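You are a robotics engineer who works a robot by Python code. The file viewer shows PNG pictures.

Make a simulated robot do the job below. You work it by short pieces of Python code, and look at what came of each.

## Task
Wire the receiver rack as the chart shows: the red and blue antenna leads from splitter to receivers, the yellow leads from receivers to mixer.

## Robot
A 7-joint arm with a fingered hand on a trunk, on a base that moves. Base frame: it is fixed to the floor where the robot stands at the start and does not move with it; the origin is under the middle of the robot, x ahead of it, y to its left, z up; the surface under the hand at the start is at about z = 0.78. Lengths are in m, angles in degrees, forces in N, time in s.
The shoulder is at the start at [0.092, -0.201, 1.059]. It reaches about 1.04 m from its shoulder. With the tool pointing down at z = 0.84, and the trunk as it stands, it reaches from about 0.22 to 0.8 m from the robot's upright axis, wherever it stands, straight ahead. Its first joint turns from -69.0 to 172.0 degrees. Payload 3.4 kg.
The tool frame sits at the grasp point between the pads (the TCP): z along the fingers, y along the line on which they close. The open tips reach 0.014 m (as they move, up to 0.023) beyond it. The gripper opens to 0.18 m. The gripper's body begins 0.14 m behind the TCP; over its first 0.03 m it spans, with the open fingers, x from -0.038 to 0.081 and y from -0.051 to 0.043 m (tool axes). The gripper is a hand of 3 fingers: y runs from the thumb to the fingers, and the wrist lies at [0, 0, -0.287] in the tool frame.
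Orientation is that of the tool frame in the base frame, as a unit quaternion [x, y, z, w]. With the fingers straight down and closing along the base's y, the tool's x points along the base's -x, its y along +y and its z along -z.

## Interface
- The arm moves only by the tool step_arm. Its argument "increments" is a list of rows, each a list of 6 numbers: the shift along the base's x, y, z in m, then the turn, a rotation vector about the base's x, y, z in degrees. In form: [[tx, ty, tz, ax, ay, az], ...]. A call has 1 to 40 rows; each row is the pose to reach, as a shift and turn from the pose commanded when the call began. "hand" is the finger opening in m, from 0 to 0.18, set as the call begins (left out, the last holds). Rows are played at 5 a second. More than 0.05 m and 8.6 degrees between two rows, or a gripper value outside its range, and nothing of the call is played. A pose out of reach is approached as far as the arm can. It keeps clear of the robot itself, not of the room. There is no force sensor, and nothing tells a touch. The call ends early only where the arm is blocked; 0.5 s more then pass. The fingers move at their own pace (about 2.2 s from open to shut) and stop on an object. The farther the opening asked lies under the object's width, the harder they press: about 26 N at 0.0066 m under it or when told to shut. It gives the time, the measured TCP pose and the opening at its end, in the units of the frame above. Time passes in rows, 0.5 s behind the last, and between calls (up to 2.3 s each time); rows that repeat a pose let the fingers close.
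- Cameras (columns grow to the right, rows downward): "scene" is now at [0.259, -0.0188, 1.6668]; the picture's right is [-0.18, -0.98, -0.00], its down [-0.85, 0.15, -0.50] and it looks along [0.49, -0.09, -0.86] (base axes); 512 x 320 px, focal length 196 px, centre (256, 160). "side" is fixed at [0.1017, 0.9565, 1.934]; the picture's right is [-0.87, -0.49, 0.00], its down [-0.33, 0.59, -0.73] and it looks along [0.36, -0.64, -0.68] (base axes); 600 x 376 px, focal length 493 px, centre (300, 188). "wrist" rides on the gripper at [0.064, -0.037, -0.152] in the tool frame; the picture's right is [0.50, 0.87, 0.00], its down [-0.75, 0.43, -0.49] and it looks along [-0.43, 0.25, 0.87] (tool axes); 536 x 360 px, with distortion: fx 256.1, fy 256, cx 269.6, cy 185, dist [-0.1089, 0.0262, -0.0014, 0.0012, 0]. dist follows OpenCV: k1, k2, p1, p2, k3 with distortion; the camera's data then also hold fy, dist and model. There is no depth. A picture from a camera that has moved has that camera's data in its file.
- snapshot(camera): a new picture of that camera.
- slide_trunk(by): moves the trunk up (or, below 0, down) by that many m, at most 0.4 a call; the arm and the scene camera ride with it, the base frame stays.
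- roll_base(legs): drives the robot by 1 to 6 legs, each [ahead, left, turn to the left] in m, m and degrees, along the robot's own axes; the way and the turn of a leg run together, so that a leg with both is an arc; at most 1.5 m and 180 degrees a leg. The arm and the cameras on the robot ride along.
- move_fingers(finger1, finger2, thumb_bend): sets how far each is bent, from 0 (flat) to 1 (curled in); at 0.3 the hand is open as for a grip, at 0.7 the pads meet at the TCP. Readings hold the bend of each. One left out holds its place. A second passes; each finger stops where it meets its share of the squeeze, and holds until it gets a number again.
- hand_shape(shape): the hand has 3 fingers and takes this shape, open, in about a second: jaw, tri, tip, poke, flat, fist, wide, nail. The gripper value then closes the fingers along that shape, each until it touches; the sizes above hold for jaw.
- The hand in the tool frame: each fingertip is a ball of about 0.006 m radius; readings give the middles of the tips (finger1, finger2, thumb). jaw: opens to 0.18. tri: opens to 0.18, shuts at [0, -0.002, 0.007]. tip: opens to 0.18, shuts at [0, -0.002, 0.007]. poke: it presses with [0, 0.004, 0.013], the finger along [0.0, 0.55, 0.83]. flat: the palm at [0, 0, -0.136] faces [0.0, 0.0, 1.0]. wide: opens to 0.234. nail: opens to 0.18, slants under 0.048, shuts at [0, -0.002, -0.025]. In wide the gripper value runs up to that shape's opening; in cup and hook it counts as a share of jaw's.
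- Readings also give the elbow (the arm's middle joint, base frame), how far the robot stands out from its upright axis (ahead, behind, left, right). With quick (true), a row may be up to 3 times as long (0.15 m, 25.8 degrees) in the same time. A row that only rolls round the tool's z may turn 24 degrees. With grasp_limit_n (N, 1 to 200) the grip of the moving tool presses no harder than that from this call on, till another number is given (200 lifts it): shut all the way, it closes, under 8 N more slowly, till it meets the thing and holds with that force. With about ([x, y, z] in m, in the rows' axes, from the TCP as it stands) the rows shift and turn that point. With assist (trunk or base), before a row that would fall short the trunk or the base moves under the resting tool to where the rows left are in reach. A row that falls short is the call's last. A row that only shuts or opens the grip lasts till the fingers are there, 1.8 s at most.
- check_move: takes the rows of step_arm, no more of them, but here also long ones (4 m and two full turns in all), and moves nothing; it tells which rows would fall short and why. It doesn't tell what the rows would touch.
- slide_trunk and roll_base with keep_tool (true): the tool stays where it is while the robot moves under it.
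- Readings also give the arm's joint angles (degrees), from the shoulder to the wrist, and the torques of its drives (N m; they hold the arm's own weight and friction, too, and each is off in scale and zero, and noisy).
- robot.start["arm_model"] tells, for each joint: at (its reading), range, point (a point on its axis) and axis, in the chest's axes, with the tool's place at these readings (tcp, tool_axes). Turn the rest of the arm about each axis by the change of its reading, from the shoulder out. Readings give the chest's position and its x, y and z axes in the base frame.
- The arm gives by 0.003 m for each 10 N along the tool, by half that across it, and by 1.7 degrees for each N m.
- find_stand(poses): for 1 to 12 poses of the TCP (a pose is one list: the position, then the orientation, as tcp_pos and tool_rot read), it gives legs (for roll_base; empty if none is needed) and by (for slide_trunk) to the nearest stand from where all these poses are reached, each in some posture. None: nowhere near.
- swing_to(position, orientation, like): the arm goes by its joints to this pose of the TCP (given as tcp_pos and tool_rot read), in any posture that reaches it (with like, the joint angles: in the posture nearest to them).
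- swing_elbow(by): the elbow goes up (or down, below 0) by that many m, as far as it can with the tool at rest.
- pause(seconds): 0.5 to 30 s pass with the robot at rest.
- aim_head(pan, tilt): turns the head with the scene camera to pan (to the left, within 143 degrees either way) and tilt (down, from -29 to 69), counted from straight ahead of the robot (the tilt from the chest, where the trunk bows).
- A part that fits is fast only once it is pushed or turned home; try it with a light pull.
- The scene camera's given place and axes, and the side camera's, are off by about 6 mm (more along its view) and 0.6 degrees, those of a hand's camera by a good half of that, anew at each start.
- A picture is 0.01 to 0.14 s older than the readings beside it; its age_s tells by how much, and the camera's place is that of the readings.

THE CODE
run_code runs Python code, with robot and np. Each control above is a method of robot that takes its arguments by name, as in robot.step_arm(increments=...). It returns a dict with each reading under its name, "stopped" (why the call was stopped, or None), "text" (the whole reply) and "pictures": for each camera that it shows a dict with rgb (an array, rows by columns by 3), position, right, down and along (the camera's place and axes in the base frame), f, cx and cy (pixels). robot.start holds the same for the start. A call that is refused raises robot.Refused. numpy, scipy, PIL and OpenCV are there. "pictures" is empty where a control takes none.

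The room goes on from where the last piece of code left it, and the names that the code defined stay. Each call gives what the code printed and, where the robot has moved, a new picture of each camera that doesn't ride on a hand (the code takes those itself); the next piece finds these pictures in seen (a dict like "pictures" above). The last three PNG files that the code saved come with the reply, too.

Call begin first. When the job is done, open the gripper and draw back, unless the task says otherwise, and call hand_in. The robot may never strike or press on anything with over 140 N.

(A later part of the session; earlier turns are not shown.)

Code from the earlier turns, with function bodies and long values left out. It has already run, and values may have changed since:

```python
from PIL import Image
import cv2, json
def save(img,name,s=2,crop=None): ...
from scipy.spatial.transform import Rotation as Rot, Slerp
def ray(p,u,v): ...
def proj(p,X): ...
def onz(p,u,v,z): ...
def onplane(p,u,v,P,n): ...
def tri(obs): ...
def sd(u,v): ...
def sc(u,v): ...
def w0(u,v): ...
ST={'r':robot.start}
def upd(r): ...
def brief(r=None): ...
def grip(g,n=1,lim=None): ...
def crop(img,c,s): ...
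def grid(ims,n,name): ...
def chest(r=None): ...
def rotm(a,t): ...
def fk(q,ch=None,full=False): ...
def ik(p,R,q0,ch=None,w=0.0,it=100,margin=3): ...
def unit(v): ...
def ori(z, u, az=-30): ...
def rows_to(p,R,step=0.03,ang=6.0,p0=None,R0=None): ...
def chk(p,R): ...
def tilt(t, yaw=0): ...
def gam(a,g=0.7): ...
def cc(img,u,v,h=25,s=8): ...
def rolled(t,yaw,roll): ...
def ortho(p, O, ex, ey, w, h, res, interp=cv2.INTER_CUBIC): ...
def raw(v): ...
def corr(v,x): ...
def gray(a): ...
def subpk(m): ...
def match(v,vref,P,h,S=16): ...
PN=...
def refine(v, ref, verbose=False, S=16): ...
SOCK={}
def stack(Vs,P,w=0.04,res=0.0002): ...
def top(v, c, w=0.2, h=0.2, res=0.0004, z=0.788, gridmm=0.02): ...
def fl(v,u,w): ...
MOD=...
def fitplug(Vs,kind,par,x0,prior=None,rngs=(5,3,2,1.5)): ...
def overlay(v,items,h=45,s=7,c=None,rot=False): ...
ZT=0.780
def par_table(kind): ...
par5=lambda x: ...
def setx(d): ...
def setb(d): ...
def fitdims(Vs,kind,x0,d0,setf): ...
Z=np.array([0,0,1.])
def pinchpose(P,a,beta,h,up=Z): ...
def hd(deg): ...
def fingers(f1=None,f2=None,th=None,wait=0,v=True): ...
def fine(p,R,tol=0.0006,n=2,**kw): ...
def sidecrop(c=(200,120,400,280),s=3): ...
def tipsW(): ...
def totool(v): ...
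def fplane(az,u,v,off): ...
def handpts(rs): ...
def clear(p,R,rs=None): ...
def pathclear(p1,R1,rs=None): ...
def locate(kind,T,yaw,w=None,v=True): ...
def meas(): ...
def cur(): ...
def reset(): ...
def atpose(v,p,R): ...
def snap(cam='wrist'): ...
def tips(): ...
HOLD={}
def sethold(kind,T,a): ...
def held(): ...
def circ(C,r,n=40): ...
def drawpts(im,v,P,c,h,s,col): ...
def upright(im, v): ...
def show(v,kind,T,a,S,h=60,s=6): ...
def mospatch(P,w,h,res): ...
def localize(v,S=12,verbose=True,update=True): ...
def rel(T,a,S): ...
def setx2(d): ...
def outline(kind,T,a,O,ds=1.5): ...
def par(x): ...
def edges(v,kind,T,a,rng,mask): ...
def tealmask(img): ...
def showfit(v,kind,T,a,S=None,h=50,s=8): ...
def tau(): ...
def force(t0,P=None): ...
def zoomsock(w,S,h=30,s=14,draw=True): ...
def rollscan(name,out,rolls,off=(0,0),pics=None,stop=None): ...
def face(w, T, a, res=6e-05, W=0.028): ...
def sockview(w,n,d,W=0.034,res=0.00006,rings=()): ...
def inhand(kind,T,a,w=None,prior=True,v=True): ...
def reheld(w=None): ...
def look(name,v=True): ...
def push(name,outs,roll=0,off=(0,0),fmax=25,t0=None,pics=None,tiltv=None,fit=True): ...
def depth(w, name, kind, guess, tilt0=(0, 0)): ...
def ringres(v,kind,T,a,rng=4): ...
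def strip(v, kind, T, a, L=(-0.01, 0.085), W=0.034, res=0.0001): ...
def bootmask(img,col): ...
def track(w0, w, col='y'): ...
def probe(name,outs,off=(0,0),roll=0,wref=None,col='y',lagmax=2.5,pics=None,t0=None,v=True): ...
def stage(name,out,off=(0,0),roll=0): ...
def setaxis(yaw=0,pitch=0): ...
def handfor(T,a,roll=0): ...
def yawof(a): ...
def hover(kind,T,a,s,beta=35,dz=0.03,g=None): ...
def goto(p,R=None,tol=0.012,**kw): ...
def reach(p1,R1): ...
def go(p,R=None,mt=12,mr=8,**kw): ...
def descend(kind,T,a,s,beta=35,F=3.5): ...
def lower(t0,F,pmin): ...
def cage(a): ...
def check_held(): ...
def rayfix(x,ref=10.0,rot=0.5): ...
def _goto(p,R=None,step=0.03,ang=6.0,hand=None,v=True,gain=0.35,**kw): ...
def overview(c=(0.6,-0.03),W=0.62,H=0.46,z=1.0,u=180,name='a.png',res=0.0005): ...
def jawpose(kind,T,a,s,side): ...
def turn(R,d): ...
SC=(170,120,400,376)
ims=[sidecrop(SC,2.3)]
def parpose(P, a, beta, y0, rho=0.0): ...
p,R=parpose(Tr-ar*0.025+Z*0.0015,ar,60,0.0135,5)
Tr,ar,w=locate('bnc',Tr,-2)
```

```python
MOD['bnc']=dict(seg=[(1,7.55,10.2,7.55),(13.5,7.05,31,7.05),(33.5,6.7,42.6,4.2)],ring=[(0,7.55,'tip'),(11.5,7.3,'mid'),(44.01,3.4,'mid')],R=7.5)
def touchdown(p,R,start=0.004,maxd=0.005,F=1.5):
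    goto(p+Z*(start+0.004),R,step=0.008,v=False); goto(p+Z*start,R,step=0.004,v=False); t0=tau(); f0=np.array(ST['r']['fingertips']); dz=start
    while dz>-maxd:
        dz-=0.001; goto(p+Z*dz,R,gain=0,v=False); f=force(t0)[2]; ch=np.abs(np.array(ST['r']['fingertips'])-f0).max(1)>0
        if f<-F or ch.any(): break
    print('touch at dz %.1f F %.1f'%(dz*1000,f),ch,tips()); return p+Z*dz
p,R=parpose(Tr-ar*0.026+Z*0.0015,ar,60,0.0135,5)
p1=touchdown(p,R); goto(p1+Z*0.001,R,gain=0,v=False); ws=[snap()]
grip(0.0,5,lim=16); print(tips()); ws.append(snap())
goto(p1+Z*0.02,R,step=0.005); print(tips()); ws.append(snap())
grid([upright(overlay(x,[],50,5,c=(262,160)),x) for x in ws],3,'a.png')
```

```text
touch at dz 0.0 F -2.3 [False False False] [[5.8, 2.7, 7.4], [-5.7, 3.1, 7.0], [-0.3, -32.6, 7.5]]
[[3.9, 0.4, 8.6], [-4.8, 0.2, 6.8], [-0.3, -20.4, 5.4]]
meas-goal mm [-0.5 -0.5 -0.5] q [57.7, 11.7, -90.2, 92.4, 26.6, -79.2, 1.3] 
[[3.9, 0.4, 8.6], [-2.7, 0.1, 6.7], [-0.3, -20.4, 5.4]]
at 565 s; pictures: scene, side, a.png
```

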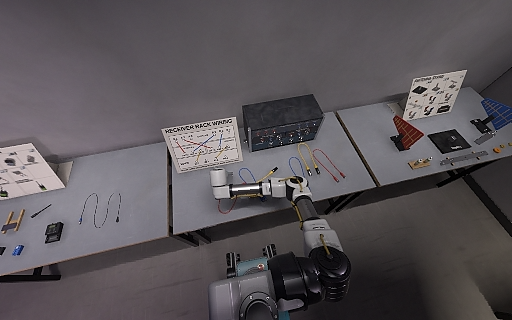

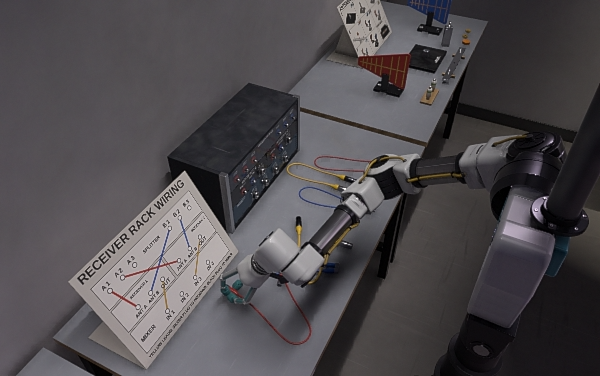

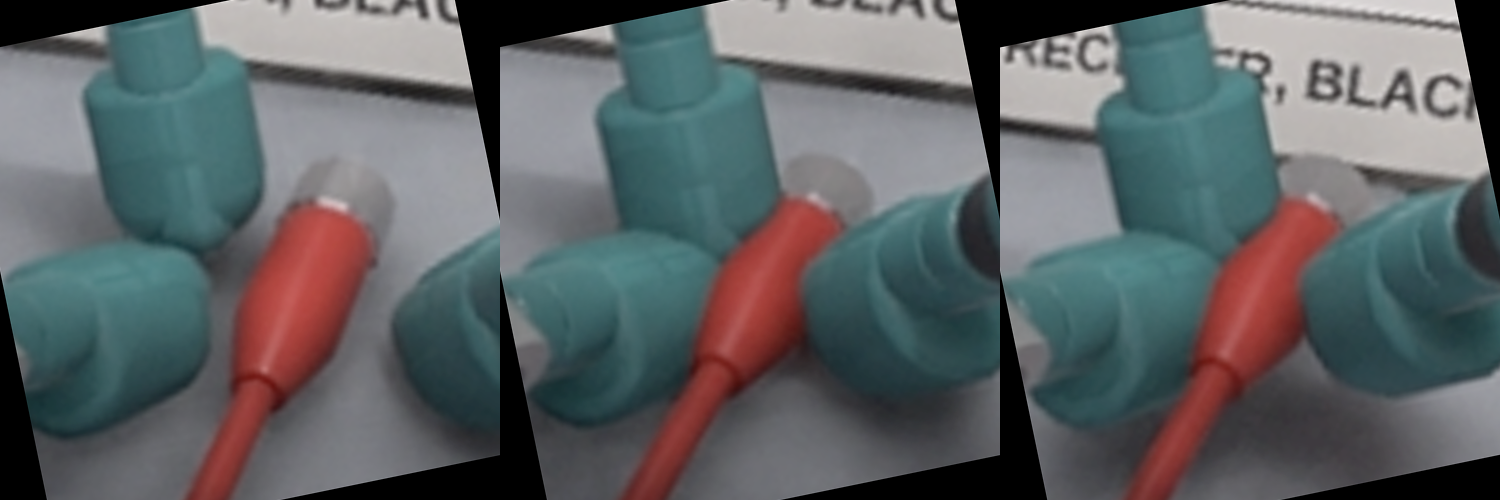

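```python
def inhand(kind,T,a,w=None,prior=True,v=True,up0=None):
    w=w or snap(); tp=w['tcp']+w['R'].apply(np.array(ST['r']['fingertips'])); pm=(tp[0]+tp[1])/2; mid=(pm+tp[2])/2
    lat=unit(tp[2]-pm); x0=np.r_[T,np.arctan2(a[1],a[0]),np.arcsin(a[2])]
    if up0 is None: up0=HOLD.get('up0',-1.5)
    def offs(x):
        T,a=par5(x); rt=unit(lat-a*(lat@a)); up=np.cross(rt,a); d=T-mid
        return d@rt*1000,d@up*1000,d@a*1000
    def pr(x):
        o=offs(x); return np.array([o[0]/0.7]*2+[(o[1]-up0)/0.8]*3)*0.5
    x,e=fitplug([w],kind,par5,x0,prior=pr if prior else None,rngs=(6,4,2.5,1.5))
    T,a=par5(x); o=offs(x)
    if v: print('plug tip',T,'yaw %.1f pitch %.1f'%tuple(np.degrees(x[3:])),'| grip s %.1f lat %.1f up %.1f'%(o[2],o[0],o[1]),'e %.2f'%e)
    return T,a,w
def _hf(T,a,roll=0):
    at=HOLD['a']; ut=unit(HOLD['u']-at*(HOLD['u']@at))
    a=unit(a); u=Rot.from_rotvec(a*np.radians(roll)).apply(unit(Z-a*a[2]))
    R=Rot.from_matrix(np.array([a,u,np.cross(a,u)]).T@np.array([at,ut,np.cross(at,ut)]))
    return np.array(T)-R.apply(HOLD['T']),R
def check_held():
    tp=np.array(ST['r']['fingertips']); d=np.linalg.norm(tp[2]-(tp[0]+tp[1])/2)
    if d<0.016: raise Exception('lost it '+str(tips()))
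HOLD['u']=cur()[1].inv().apply(Z); HOLD['up0']=-2
print('on table:'); inhand('bnc',Tr,ar,w=ws[1],prior=False); inhand('bnc',Tr,ar,w=ws[1])
T1,a1,w=inhand('bnc',Tr+Z*0.019,ar); sethold('bnc',T1,a1)
S=SOCK['R1A']; setaxis()
p,R=handfor([0.68,0.30,0.88],hd(0)); go(p,R,step=0.015)
p,R=handfor([0.69,0.12,0.889],PN); go(p,R,step=0.015); check_held()
stage('R1A',50); T1,a1,w=look('R1A'); im=[showfit(w,'bnc',T1,a1,S,50,7)]
stage('R1A',22); T1,a1,w=look('R1A'); im+=[showfit(w,'bnc',T1,a1,S,50,7)]; print(tips())
grid(im,2,'a.png')
```

```text
on table:
plug tip [0.6851 0.3388 0.7819] yaw -8.8 pitch 4.9 | grip s 34.3 lat -4.8 up -11.6 e 0.14
plug tip [0.6824 0.3384 0.7835] yaw -8.4 pitch 3.7 | grip s 32.1 lat -3.8 up -9.2 e 0.19
plug tip [0.6739 0.3363 0.8073] yaw -8.3 pitch 1.0 | grip s 24.7 lat -0.5 up -2.6 e 0.40
meas-goal mm [ 0.   0.6 -0.3] q [63.7, 21.0, -86.3, 104.5, 35.9, -80.1, -8.6] 
meas-goal mm [-1.  -0.2 -0.8] q [62.6, 45.2, -82.2, 114.3, 42.2, -69.3, -22.3] 
plug tip [0.7436 0.0589 0.8898] yaw 1.6 pitch 2.5 | grip s 24.6 lat -0.1 up -2.3 e 0.26
   R1A out 48.6 right 0.8 up 0.7 | yaw -1.0 pitch 2.5 | hold [-20.9 -12.5  19.4] [-0.895 -0.094  0.437]
plug tip [0.7705 0.0612 0.8887] yaw 2.1 pitch -0.8 | grip s 24.8 lat -0.3 up -2.6 e 0.41
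   R1A out 21.7 right -0.4 up -0.4 | yaw -0.5 pitch -0.8 | hold [-20.7 -12.7  19.9] [-0.888 -0.105  0.448]
[[3.9, 0.4, 8.6], [-2.7, 0.1, 6.7], [-0.3, -20.4, 5.4]]
at 574 s; pictures: scene, side, a.png
```

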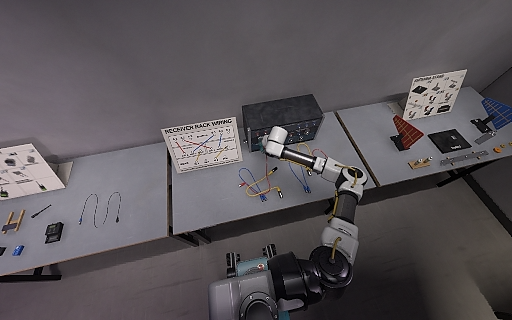

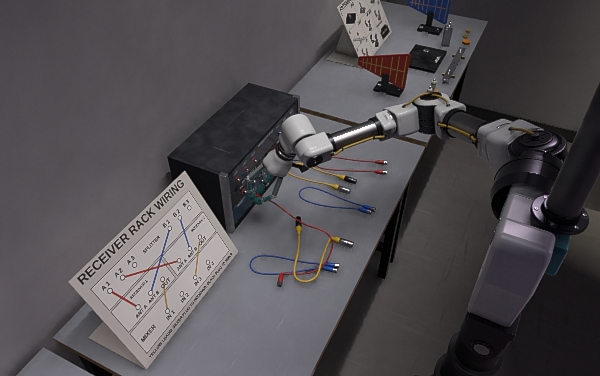

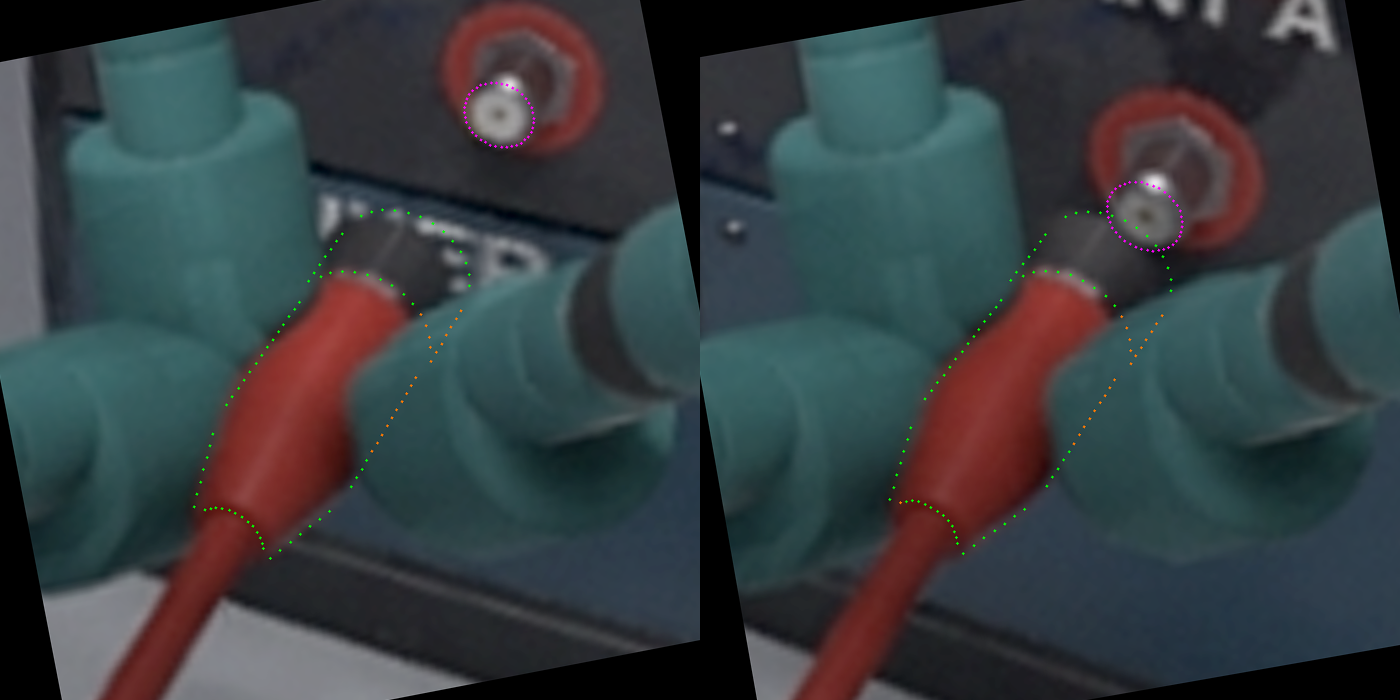

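```python
import inspect
w=snap('wrist')
save(w['rgb'],'a.png') if False else None
from PIL import Image
Image.fromarray(w['rgb']).resize((1072,720),Image.LANCZOS).save('a.png')
print(HOLD)
```

```text
{'kind': 'bnc', 'T': array([-0.0207, -0.0127,  0.0199]), 'a': array([-0.8878, -0.1046,  0.4481]), 'u': array([-0.499 ,  0.086 , -0.8623]), 'up0': -2}
at 574 s; pictures: a.png
```

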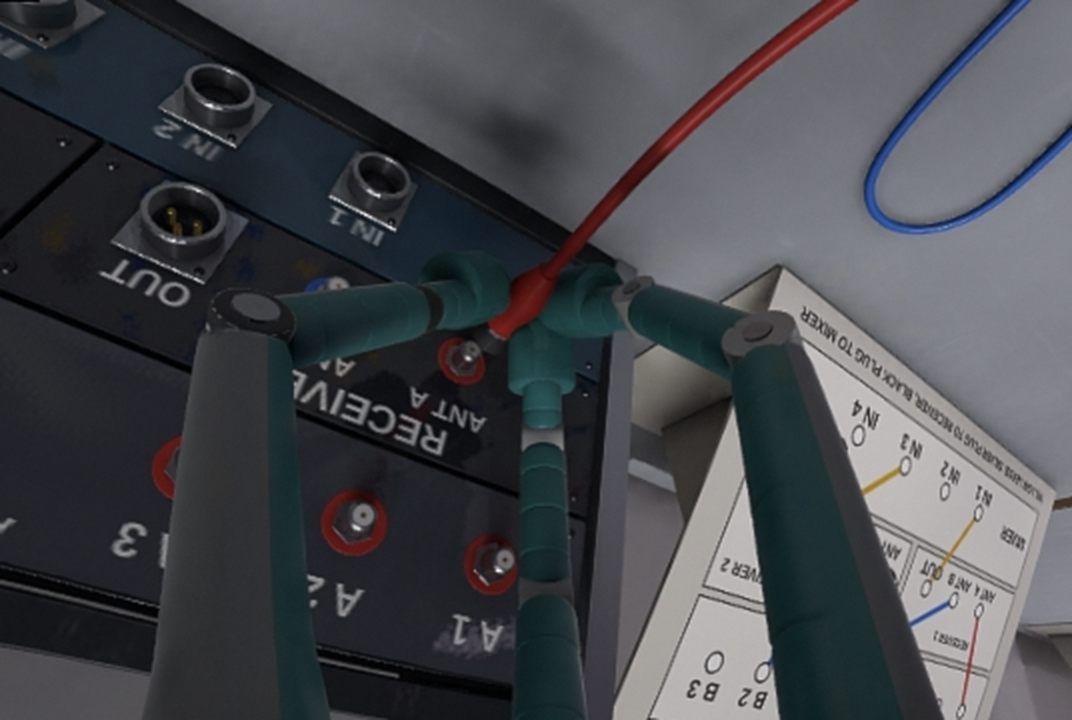

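```python
T,a,w=look('R1A')
wref=stage('R1A',15)
T,a,w=look('R1A')
wref=stage('R1A',15)
pp=[wref]
t0=tau()
log=probe('R1A',[13,11,9,7,5,3],wref=wref,col='r',pics=pp,lagmax=2.5,t0=t0)
ims=[crop(x['rgb'],(245,165),50,6) if False else cv2.resize(x['rgb'][125:205,200:300],None,fx=5,fy=5,interpolation=cv2.INTER_CUBIC) for x in pp]
grid(ims,3,'a.png')
```

```text
plug tip [0.7704 0.0602 0.8885] yaw 0.3 pitch -1.5 | grip s 24.7 lat -0.0 up -2.4 e 0.43
   R1A out 21.9 right 0.7 up -0.6 | yaw -2.3 pitch -1.5 | hold [-20.4 -13.7  19.9] [-0.88  -0.138  0.455]
plug tip [0.7768 0.0626 0.8901] yaw 5.5 pitch 1.2 | grip s 24.6 lat -0.3 up -2.5 e 0.41
   R1A out 15.3 right -1.4 up 1.0 | yaw 2.9 pitch 1.2 | hold [-20.7 -12.3  19.7] [-0.891 -0.091  0.445]
cmd 13.0 F [ 0.5 -0.5 -0.6] hand [13.6  0.3 -0.8] slip [ 0. -0.] plug-out 13.7 
cmd 11.0 F [ 0.2 -0.5 -0.4] hand [11.3  0.5 -1. ] slip [ 0. -0.] plug-out 11.3 
cmd 9.0 F [-0.3 -0.1  0.1] hand [10.   0.6 -0.5] slip [ 0. -0.] plug-out 10.0 
cmd 7.0 F [ 1.7 -0.9 -0.4] hand [ 8.3  0.8 -0.7] slip [ 0.  -0.1] plug-out 8.4 
cmd 5.0 F [ 4.  -0.7 -0.7] hand [ 6.9  1.2 -0.6] slip [ 0.6 -0.2] plug-out 7.4 
cmd 3.0 F [ 5.2 -0.8 -0.7] hand [ 5.6  1.2 -0.9] slip [ 0.6 -0.4] plug-out 6.2
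at 578 s; pictures: scene, side, a.png
```

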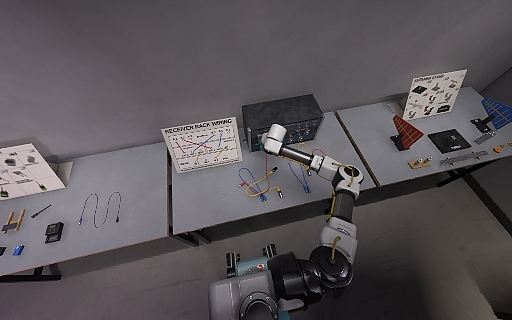

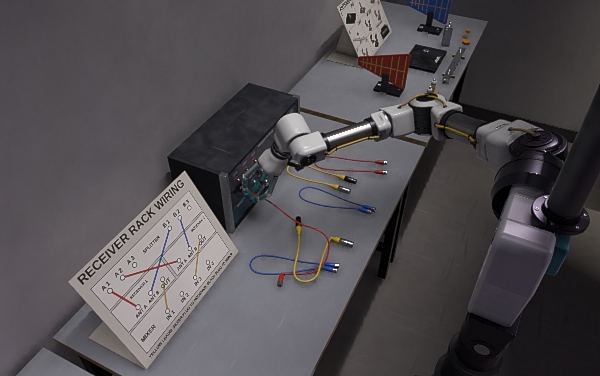

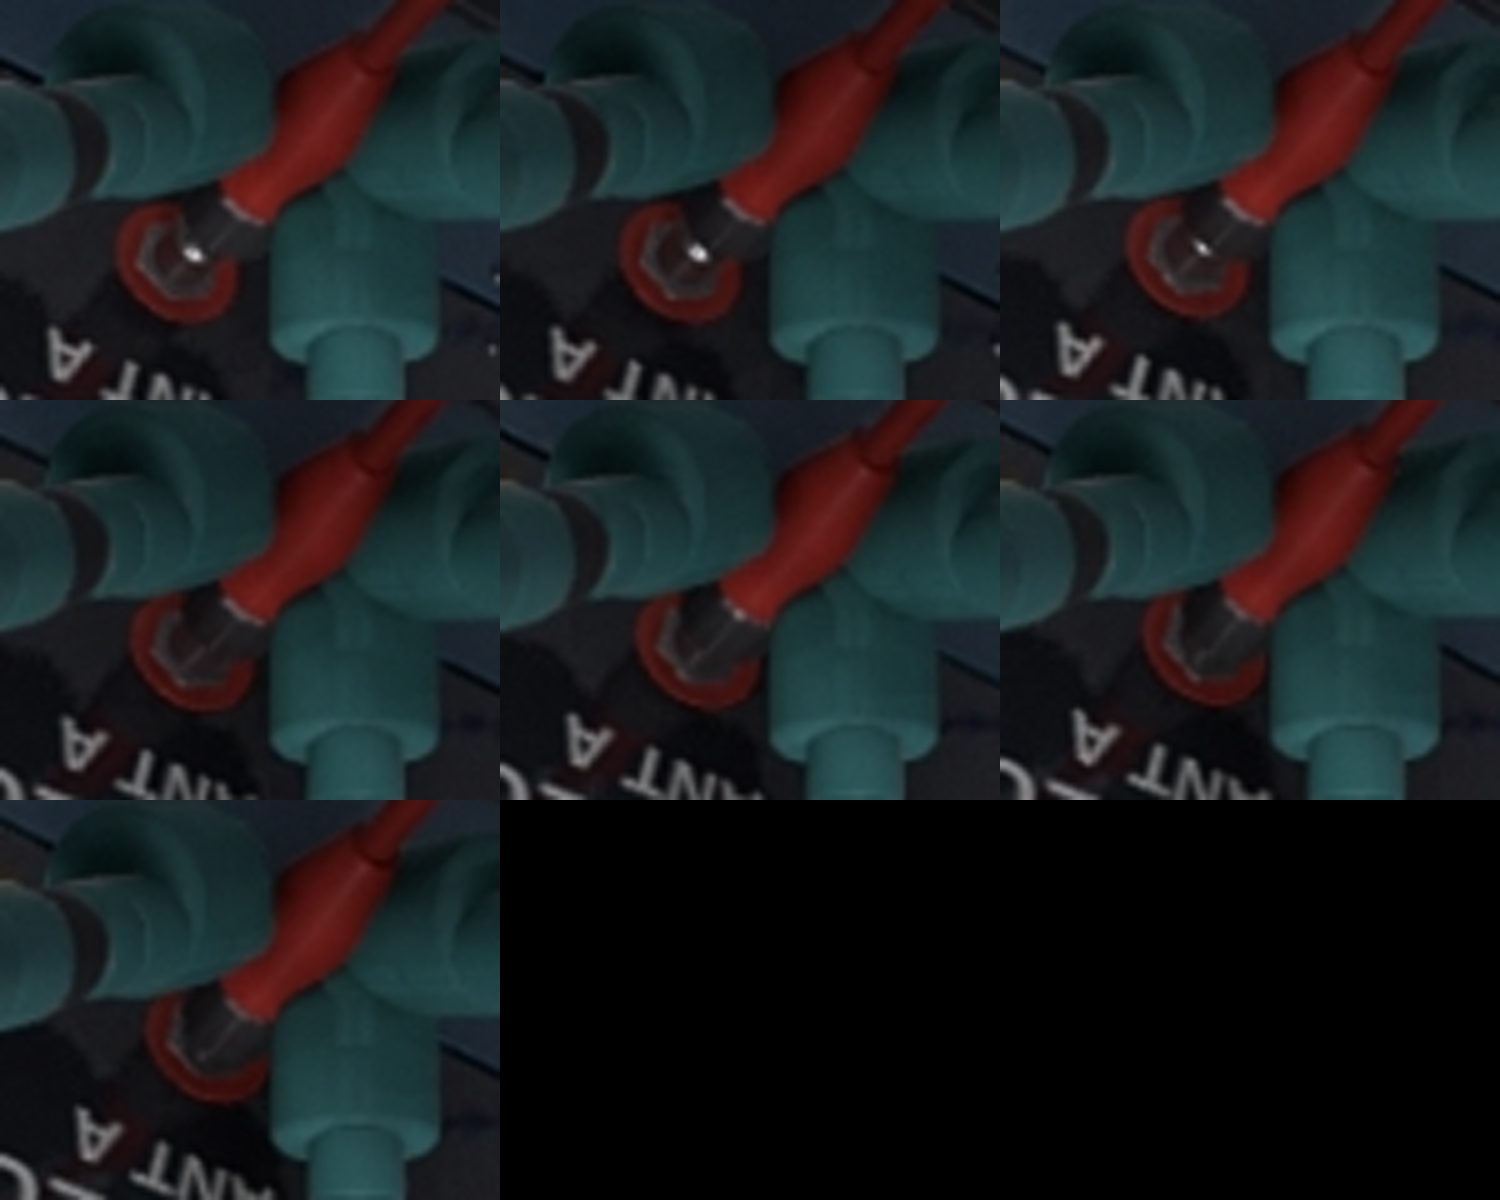

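```python
pp=[]
log=probe('R1A',[1.5,0,-1.5,-3],wref=wref,col='r',pics=pp,lagmax=6,t0=t0)
ims=[cv2.resize(x['rgb'][125:205,200:300],None,fx=5,fy=5,interpolation=cv2.INTER_CUBIC) for x in pp]
grid(ims,2,'a.png'); print(tips())
```

```text
cmd 1.5 F [ 6.3 -0.8 -0.4] hand [ 4.7  1.2 -0.6] slip [ 0.6 -0.4] plug-out 5.4 
cmd 0.0 F [ 7.8 -1.1 -1.2] hand [ 4.4  1.2 -0.6] slip [ 0.7 -0.4] plug-out 5.0 
cmd -1.5 F [10.4 -1.5 -1.4] hand [ 3.   0.9 -0.9] slip [ 0.7 -0.5] plug-out 3.7 
cmd -3.0 F [11.8 -1.5 -1.3] hand [ 2.3  0.7 -0.9] slip [ 0.7 -0.5] plug-out 3.1 
[[4.0, 1.2, 8.6], [-2.0, 0.0, 6.9], [-0.3, -20.4, 5.4]]
at 580 s; pictures: scene, side, a.png
```

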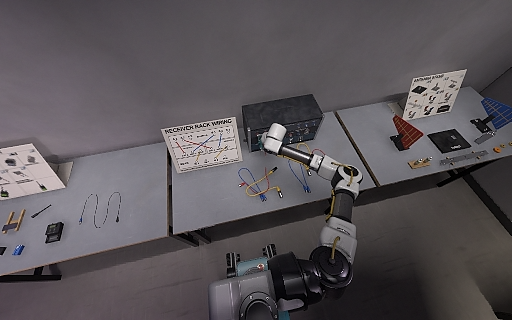

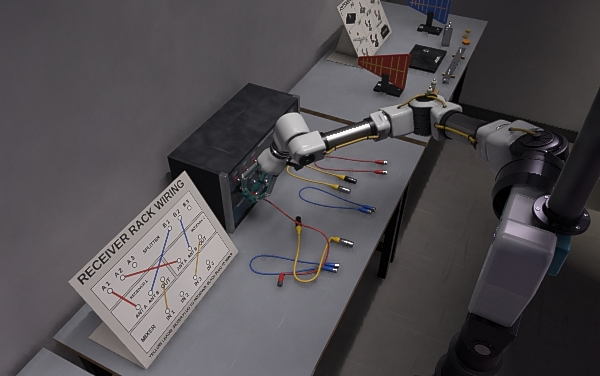

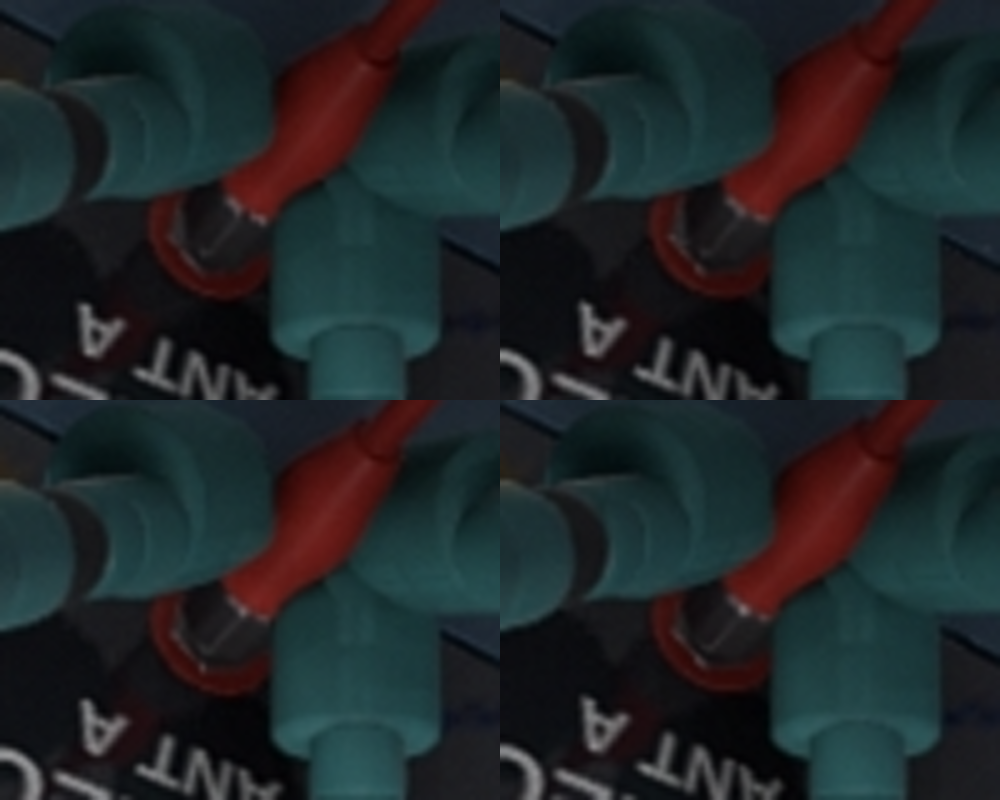

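```python
pp=[]
log=probe('R1A',[-4.5,-6,-7.5],wref=wref,col='r',pics=pp,lagmax=9.2,t0=t0)
ims=[cv2.resize(x['rgb'][125:205,200:300],None,fx=5,fy=5,interpolation=cv2.INTER_CUBIC) for x in pp]
grid(ims,3,'a.png'); print(tips())
```

```text
cmd -4.5 F [ 9.2 -2.1 -1.3] hand [-0.5  0.6 -0.6] slip [ 0.7 -0.5] plug-out 0.2 
cmd -6.0 F [ 9.6 -2.3 -1.4] hand [-1.5  0.4 -0.8] slip [ 0.7 -0.4] plug-out -0.8 
cmd -7.5 F [11.7 -2.  -0.9] hand [-1.9  0.2 -0.5] slip [ 0.7 -0.2] plug-out -1.1 
[[4.0, 1.2, 8.6], [-2.0, 0.0, 6.9], [-0.3, -20.4, 5.4]]
at 582 s; pictures: scene, side, a.png
```

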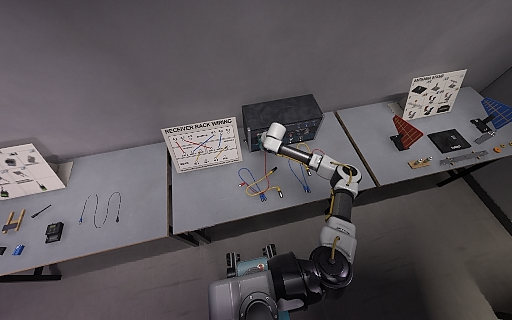

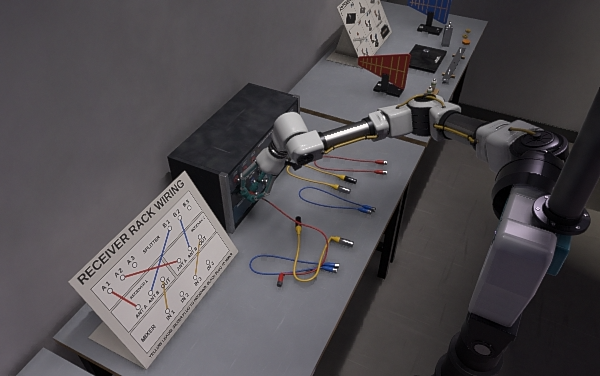

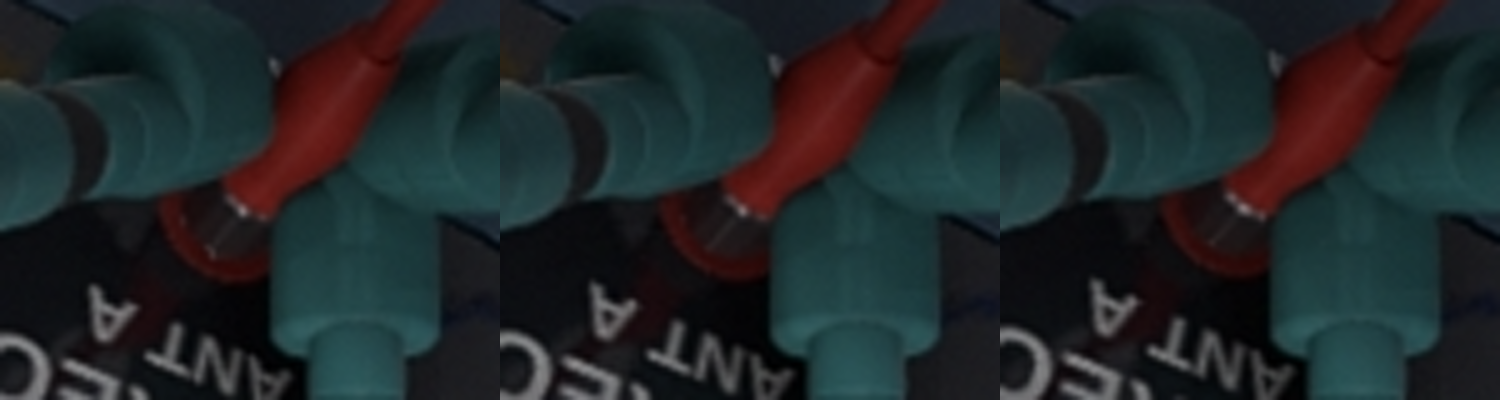

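```python
pp=[]
log=probe('R1A',[-9,-10.5],wref=wref,col='r',pics=pp,lagmax=12,t0=t0)
log=probe('R1A',[-7,-4,-2,0,1.5],wref=wref,col='r',pics=pp,lagmax=12,t0=t0)
ims=[cv2.resize(x['rgb'][125:205,200:300],None,fx=4,fy=4,interpolation=cv2.INTER_CUBIC) for x in pp]
grid(ims,4,'a.png'); print(tips())
```

```text
cmd -9.0 F [15.  -1.9 -2.4] hand [-2.3  0.2 -0.6] slip [ 1.3 -0.3] plug-out -1.0 
cmd -10.5 F [16.7 -1.5 -1.7] hand [-2.6  0.4 -0.6] slip [ 1.3 -0. ] plug-out -1.3 
cmd -7.0 F [12.1 -1.8 -2.4] hand [-2.5  0.3 -0.4] slip [ 1.4 -0.1] plug-out -1.2 
cmd -4.0 F [ 6.9 -1.1 -1.4] hand [-2.   0.3 -0.3] slip [1.3 0. ] plug-out -0.7 
cmd -2.0 F [ 2.6 -0.9 -0.2] hand [-1.5  0.3 -0.2] slip [1.3 0.1] plug-out -0.3 
cmd 0.0 F [-1.4 -1.2 -0.4] hand [-0.9  0.2 -0.1] slip [1.2 0.1] plug-out 0.3 
cmd 1.5 F [-4.6 -1.7 -0.2] hand [-0.3  0.  -0.1] slip [ 0.1 -0.1] plug-out -0.2 
[[3.9, 1.4, 8.7], [-3.5, 0.2, 7.6], [0.0, -19.7, 6.7]]
at 585 s; pictures: scene, side, a.png
```

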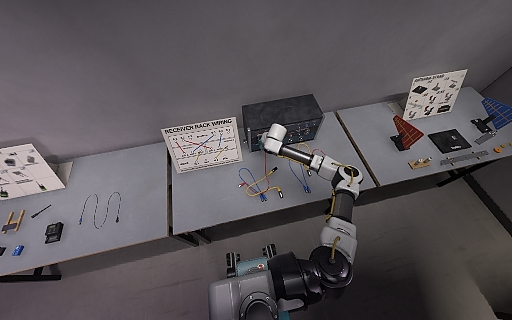

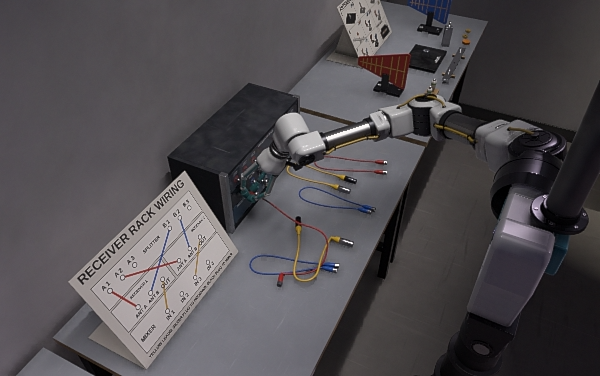

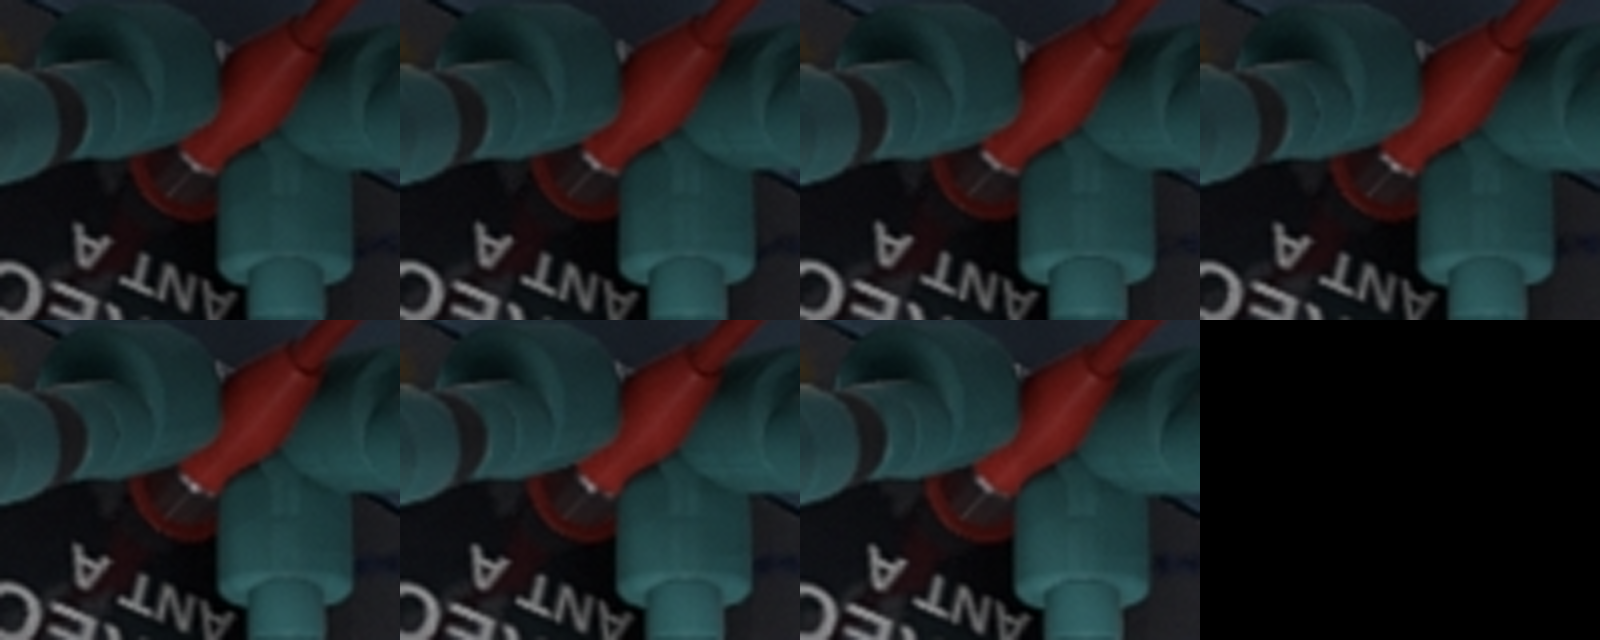

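```python
log=probe('R1A',[-3,-7,-1],wref=wref,col='r',lagmax=12,t0=t0)
fingers(0.68,0.68,0.56); print(tips())
w=snap(); a1=cv2.resize(w['rgb'][95:235,170:330],None,fx=4,fy=4,interpolation=cv2.INTER_CUBIC)
p,R=cur(); goto(p-R.apply([0,0,1])*0.03,R,step=0.006,v=False)
w=snap(); a2=cv2.resize(w['rgb'][95:235,170:330],None,fx=4,fy=4,interpolation=cv2.INTER_CUBIC)
grid([a1,a2],2,'a.png')
```

```text
cmd -3.0 F [ 1.9 -1.5 -0.1] hand [-1.2  0.  -0.2] slip [ 1.2 -0.2] plug-out 0.1 
cmd -7.0 F [ 7.8 -1.7 -1.2] hand [-1.9  0.1 -0.3] slip [ 1.3 -0.1] plug-out -0.6 
cmd -1.0 F [-1.6 -1.3 -0.2] hand [-0.9  0.1 -0.2] slip [ 1.2 -0.1] plug-out 0.3 
bend [0.68, 0.68, 0.56] tips mm [[9.1, 5.3, 7.0], [-10.1, 5.1, 6.6], [0.0, -35.2, 5.0]] gap 0.0255 
[[9.1, 5.3, 7.0], [-10.1, 5.1, 6.6], [0.0, -35.2, 5.0]]
at 590 s; pictures: scene, side, a.png
```

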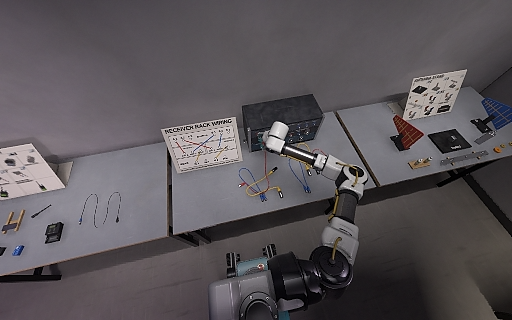

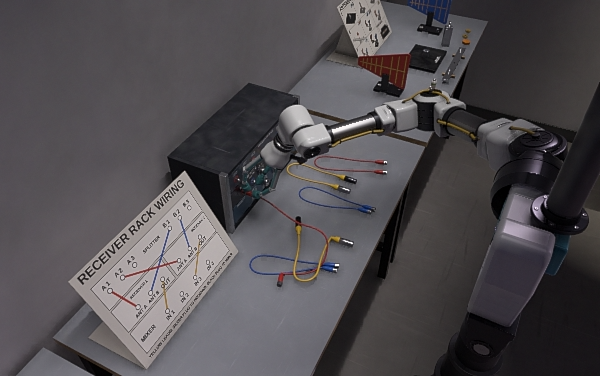

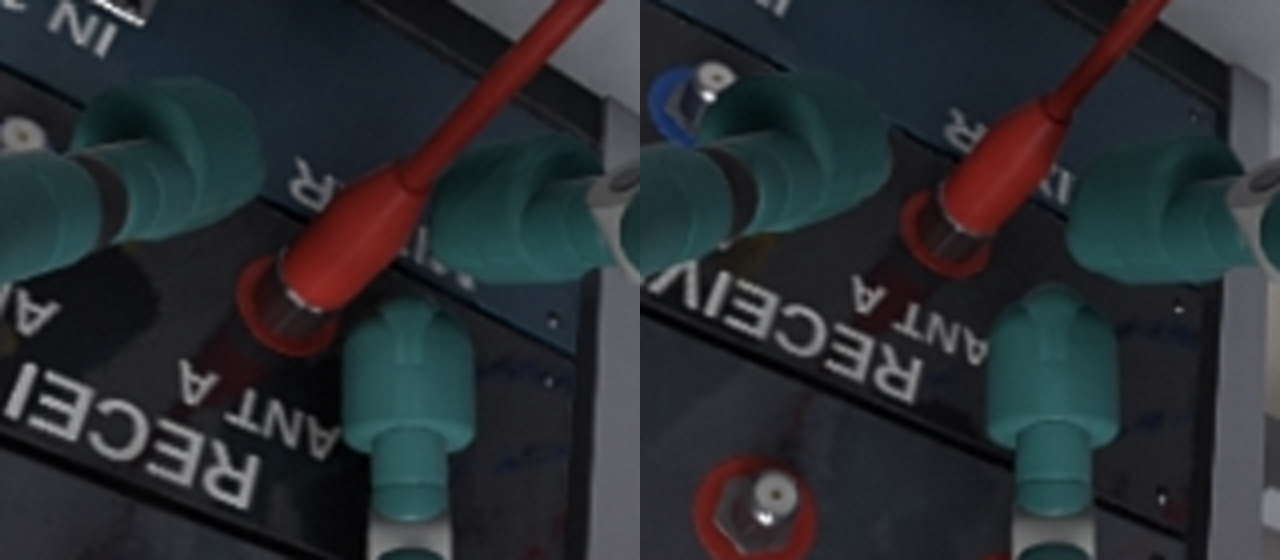

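```python
w=localize(snap(),verbose=False)
T,a,s=depth(w,'R1A','bnc',0); print(s)
im1=showfit(w,'bnc',T,a,SOCK['R1A'],40,8)
print(MOD)
Image.fromarray(im1).save('b.png')
```

```text
depth-fit out -1.1 yaw -1.3 pitch 4.0 e 0.22
{'bnc': {'seg': [(1, 7.55, 10.2, 7.55), (13.5, 7.05, 31, 7.05), (33.5, 6.7, 42.6, 4.2)], 'ring': [(0, 7.55, 'tip'), (11.5, 7.3, 'mid'), (44.01, 3.4, 'mid')], 'R': 7.5}, 'xlr': {'seg': [(1, 9, 14, 9), (16.5, 9.5, 41, 9.5), (44, 9.05, 51.5, 9.05), (55, 8.2, 60, 5.6), (62.8, 4.95, 70.5, 4.1)], 'ring': [(0, 9, 'tip'), (42, 9.3, 'mid'), (72, 3.5, 'mid')], 'R': 9.5}}
at 590 s; pictures: b.png
```

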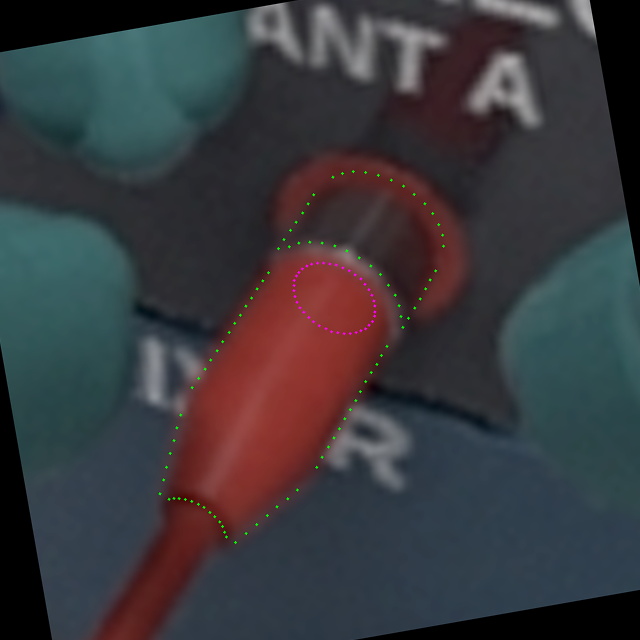

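```python
p,R=cur(); goto(p-R.apply([0,0,1])*0.06,R,step=0.015,v=False)
overview((0.58,0.10),0.5,0.6,0.98) if False else None
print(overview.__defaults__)
w=overview((0.58,0.10))
```

```text
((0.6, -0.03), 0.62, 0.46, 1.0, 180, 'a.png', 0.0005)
at 596 s; pictures: scene, side, a.png
```

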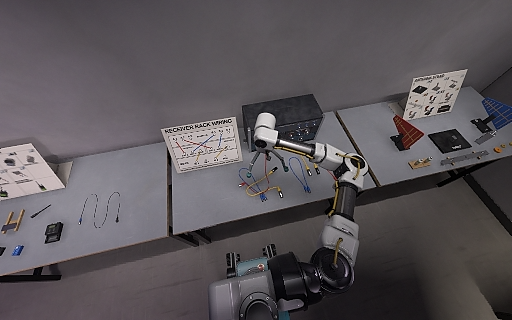

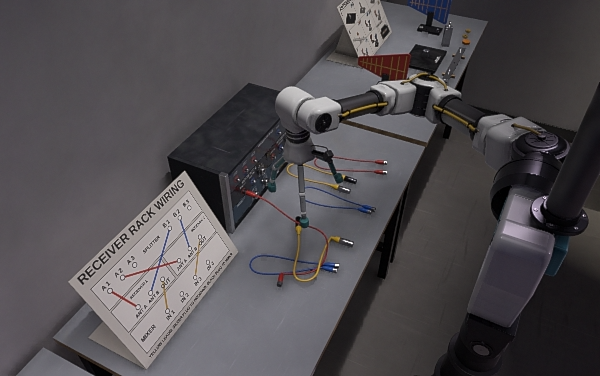

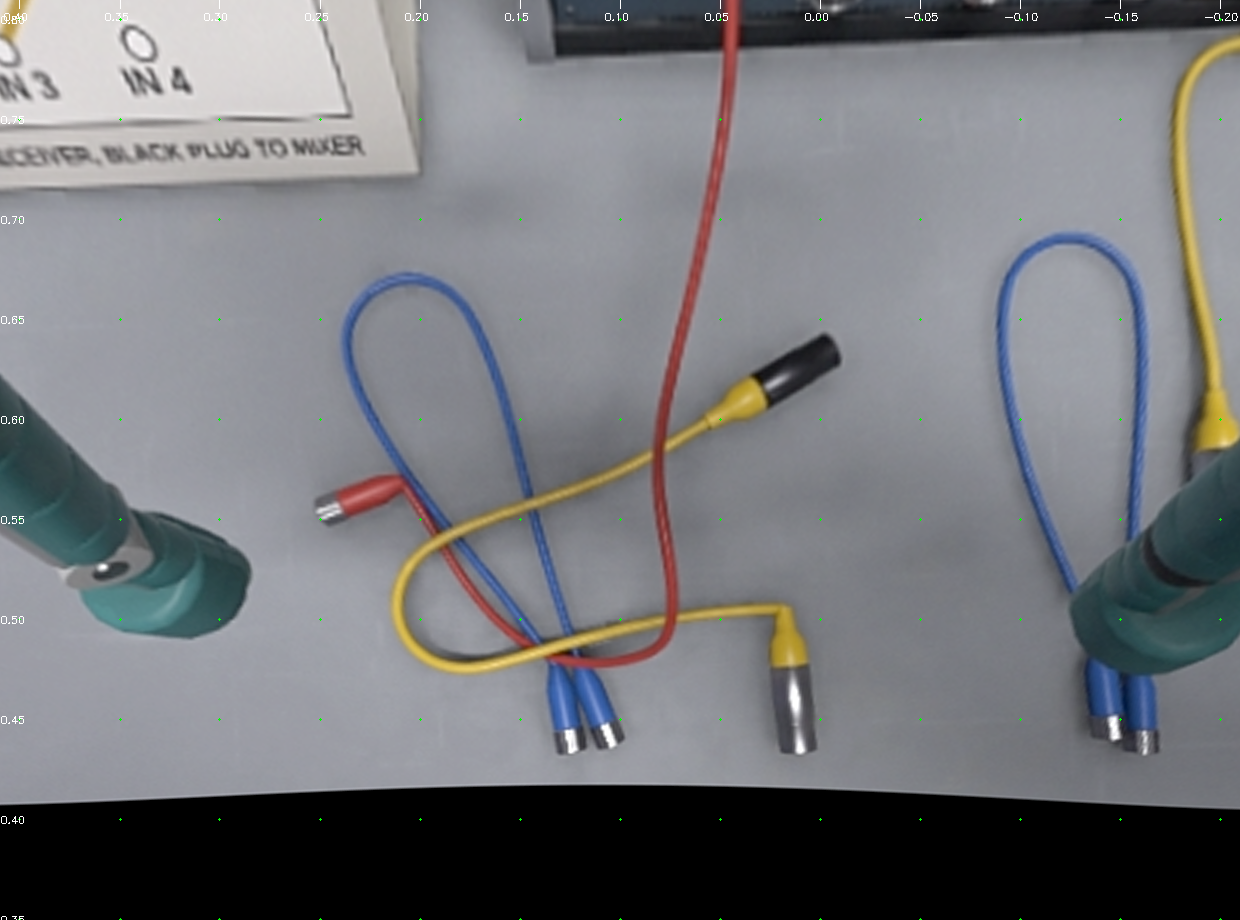

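```python
SEATED={'R1A':'bnc'}
def plugclear(p,R,rs=None,skip=()):
    if rs is None: rs=np.linalg.norm(np.array(ST['r']['fingertips'])[:,:2],axis=1)
    H=handpts(rs); X=p+R.apply(H[:,:3]); rad=H[:,3]; out={}
    for n,k in SEATED.items():
        if n in skip: continue
        L=0.043 if k=='bnc' else 0.068; S=SOCK[n]; t=np.clip((S-X)@PN,0,L); d=np.linalg.norm(X-(S-PN*t[:,None]),axis=1)-rad-MOD[k]['R']/1000
        out[n]=(round(d.min()*1000,1),int(d.argmin()))
    return out
T,a,w=locate('xlr',(0.635,-0.008),-60)
rsX=np.array([0.004,0.004,0.027])
p,R=parpose(T-a*0.034+Z*0.001,a,60,0.016,5); print(clear(p,R,rsX),plugclear(p,R,rsX),reach(p,R))
for n in ['IN1','R1O']:
    p,R=parpose(SOCK[n]-PN*0.030,PN,60,0.0126,5); print(n,clear(p,R,rsX),plugclear(p,R,rsX),reach(p,R))
Image.fromarray(showfit(w,'xlr',T,a,None,40,8)).save('b.png')
```

```text
xlr tip [ 0.6343 -0.0046  0.7895] yaw -59.6 e 0.15
{'table': (np.float64(0.2), 1), 'rack': (np.float64(138.8), 17), 'chart': np.float64(159.4)} {'R1A': (np.float64(89.3), 17)} None
IN1 {'table': (np.float64(35.2), 1), 'rack': (np.float64(10.5), 13), 'chart': np.float64(173.6)} {'R1A': (np.float64(18.4), 16)} None
R1O {'table': (np.float64(98.6), 1), 'rack': (np.float64(10.5), 13), 'chart': np.float64(227.7)} {'R1A': (np.float64(70.6), 2)} None
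at 596 s; pictures: b.png
```

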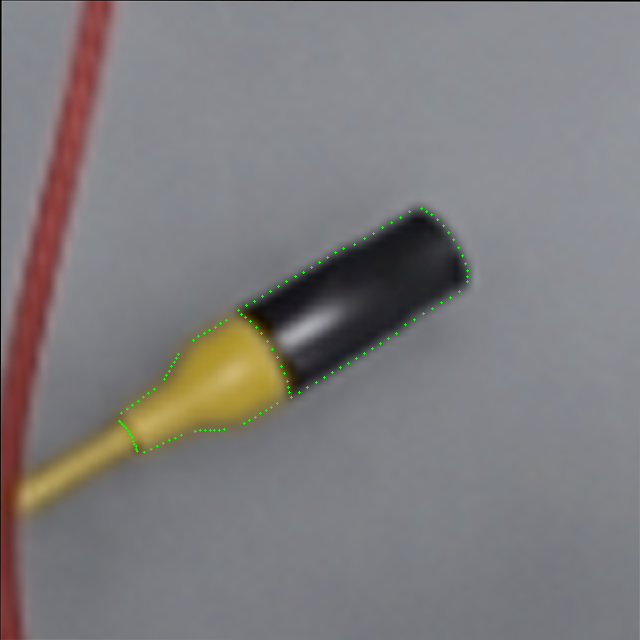

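```python
fingers(0.705,0.705,0.565,wait=1.0)
p,R=parpose(T-a*0.035+Z*0.001,a,60,0.016,5)
go(p+Z*0.09,R,v=False); go(p+Z*0.035,R,step=0.012,v=False)
T,a,w=locate('xlr',T,yawof(a))
Image.fromarray(showfit(w,'xlr',T,a,None,70,5)).save('b.png')
```

```text
bend [0.7, 0.7, 0.56] tips mm [[5.3, 2.2, 8.3], [-6.2, 3.9, 8.1], [0.3, -37.5, 6.5]] gap 0.0269 
xlr tip [ 0.6351 -0.0041  0.7895] yaw -59.5 e 0.22
at 603 s; pictures: scene, side, b.png
```

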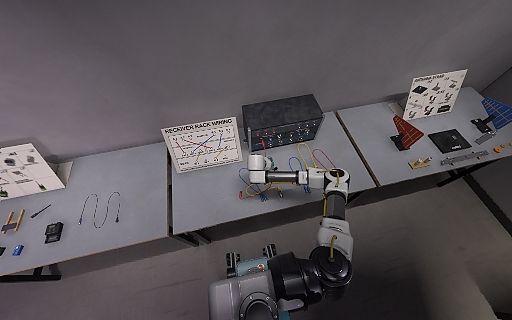

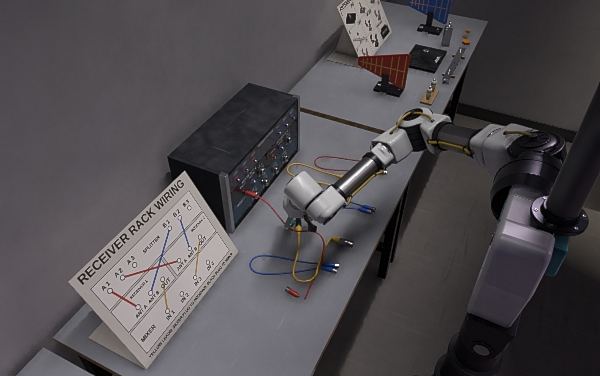

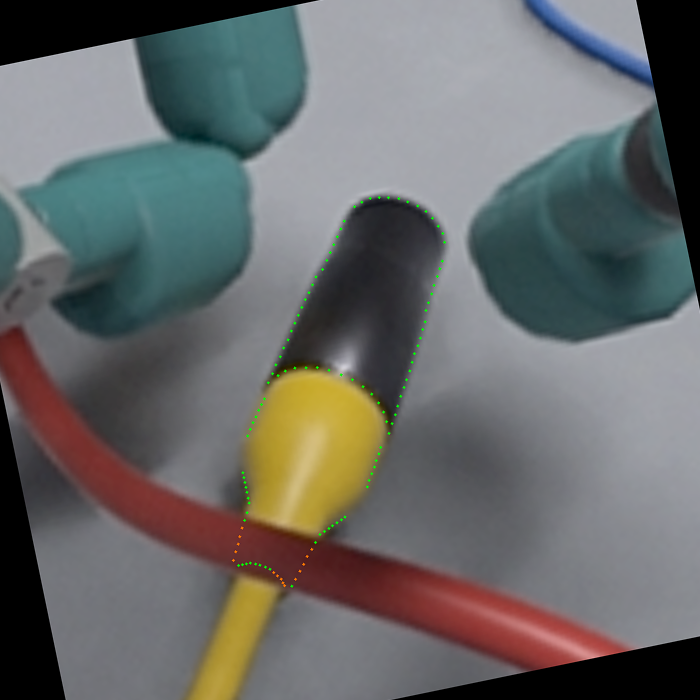

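```python
p,R=parpose(T-a*0.035+Z*0.001,a,60,0.017,5)
goto(p+Z*0.016,R,step=0.006,v=False)
T,a,w=locate('xlr',T,yawof(a))
p,R=parpose(T-a*0.035-Z*0.0005,a,60,0.017,5)
pd=touchdown(p,R)
goto(pd+Z*0.001,R,gain=0,v=False)
w0=snap()
grip(0.0,5,lim=16); print(tips(),ST['r'].get('opening'))
w=snap(); HOLD['kind']='xlr'; HOLD['up0']=0
T2,a2,w=inhand('xlr',T,a,w=w,prior=False)
grid([showfit(w0,'xlr',T,a,None,70,5),showfit(w,'xlr',T2,a2,None,70,5)],2,'b.png')
```

```text
xlr tip [ 0.6356 -0.0045  0.7895] yaw -59.4 e 0.14
touch at dz -2.0 F -3.5 [False False False] [[6.1, 3.1, 7.4], [-5.7, 4.0, 7.9], [0.3, -37.5, 6.5]]
[[3.7, -0.1, 8.0], [-4.0, 1.0, 8.1], [-0.9, -25.8, 5.9]] None
plug tip [ 0.6398 -0.0035  0.788 ] yaw -62.0 pitch -0.3 | grip s 35.8 lat -1.5 up -0.5 e 0.27
at 611 s; pictures: scene, side, b.png
```

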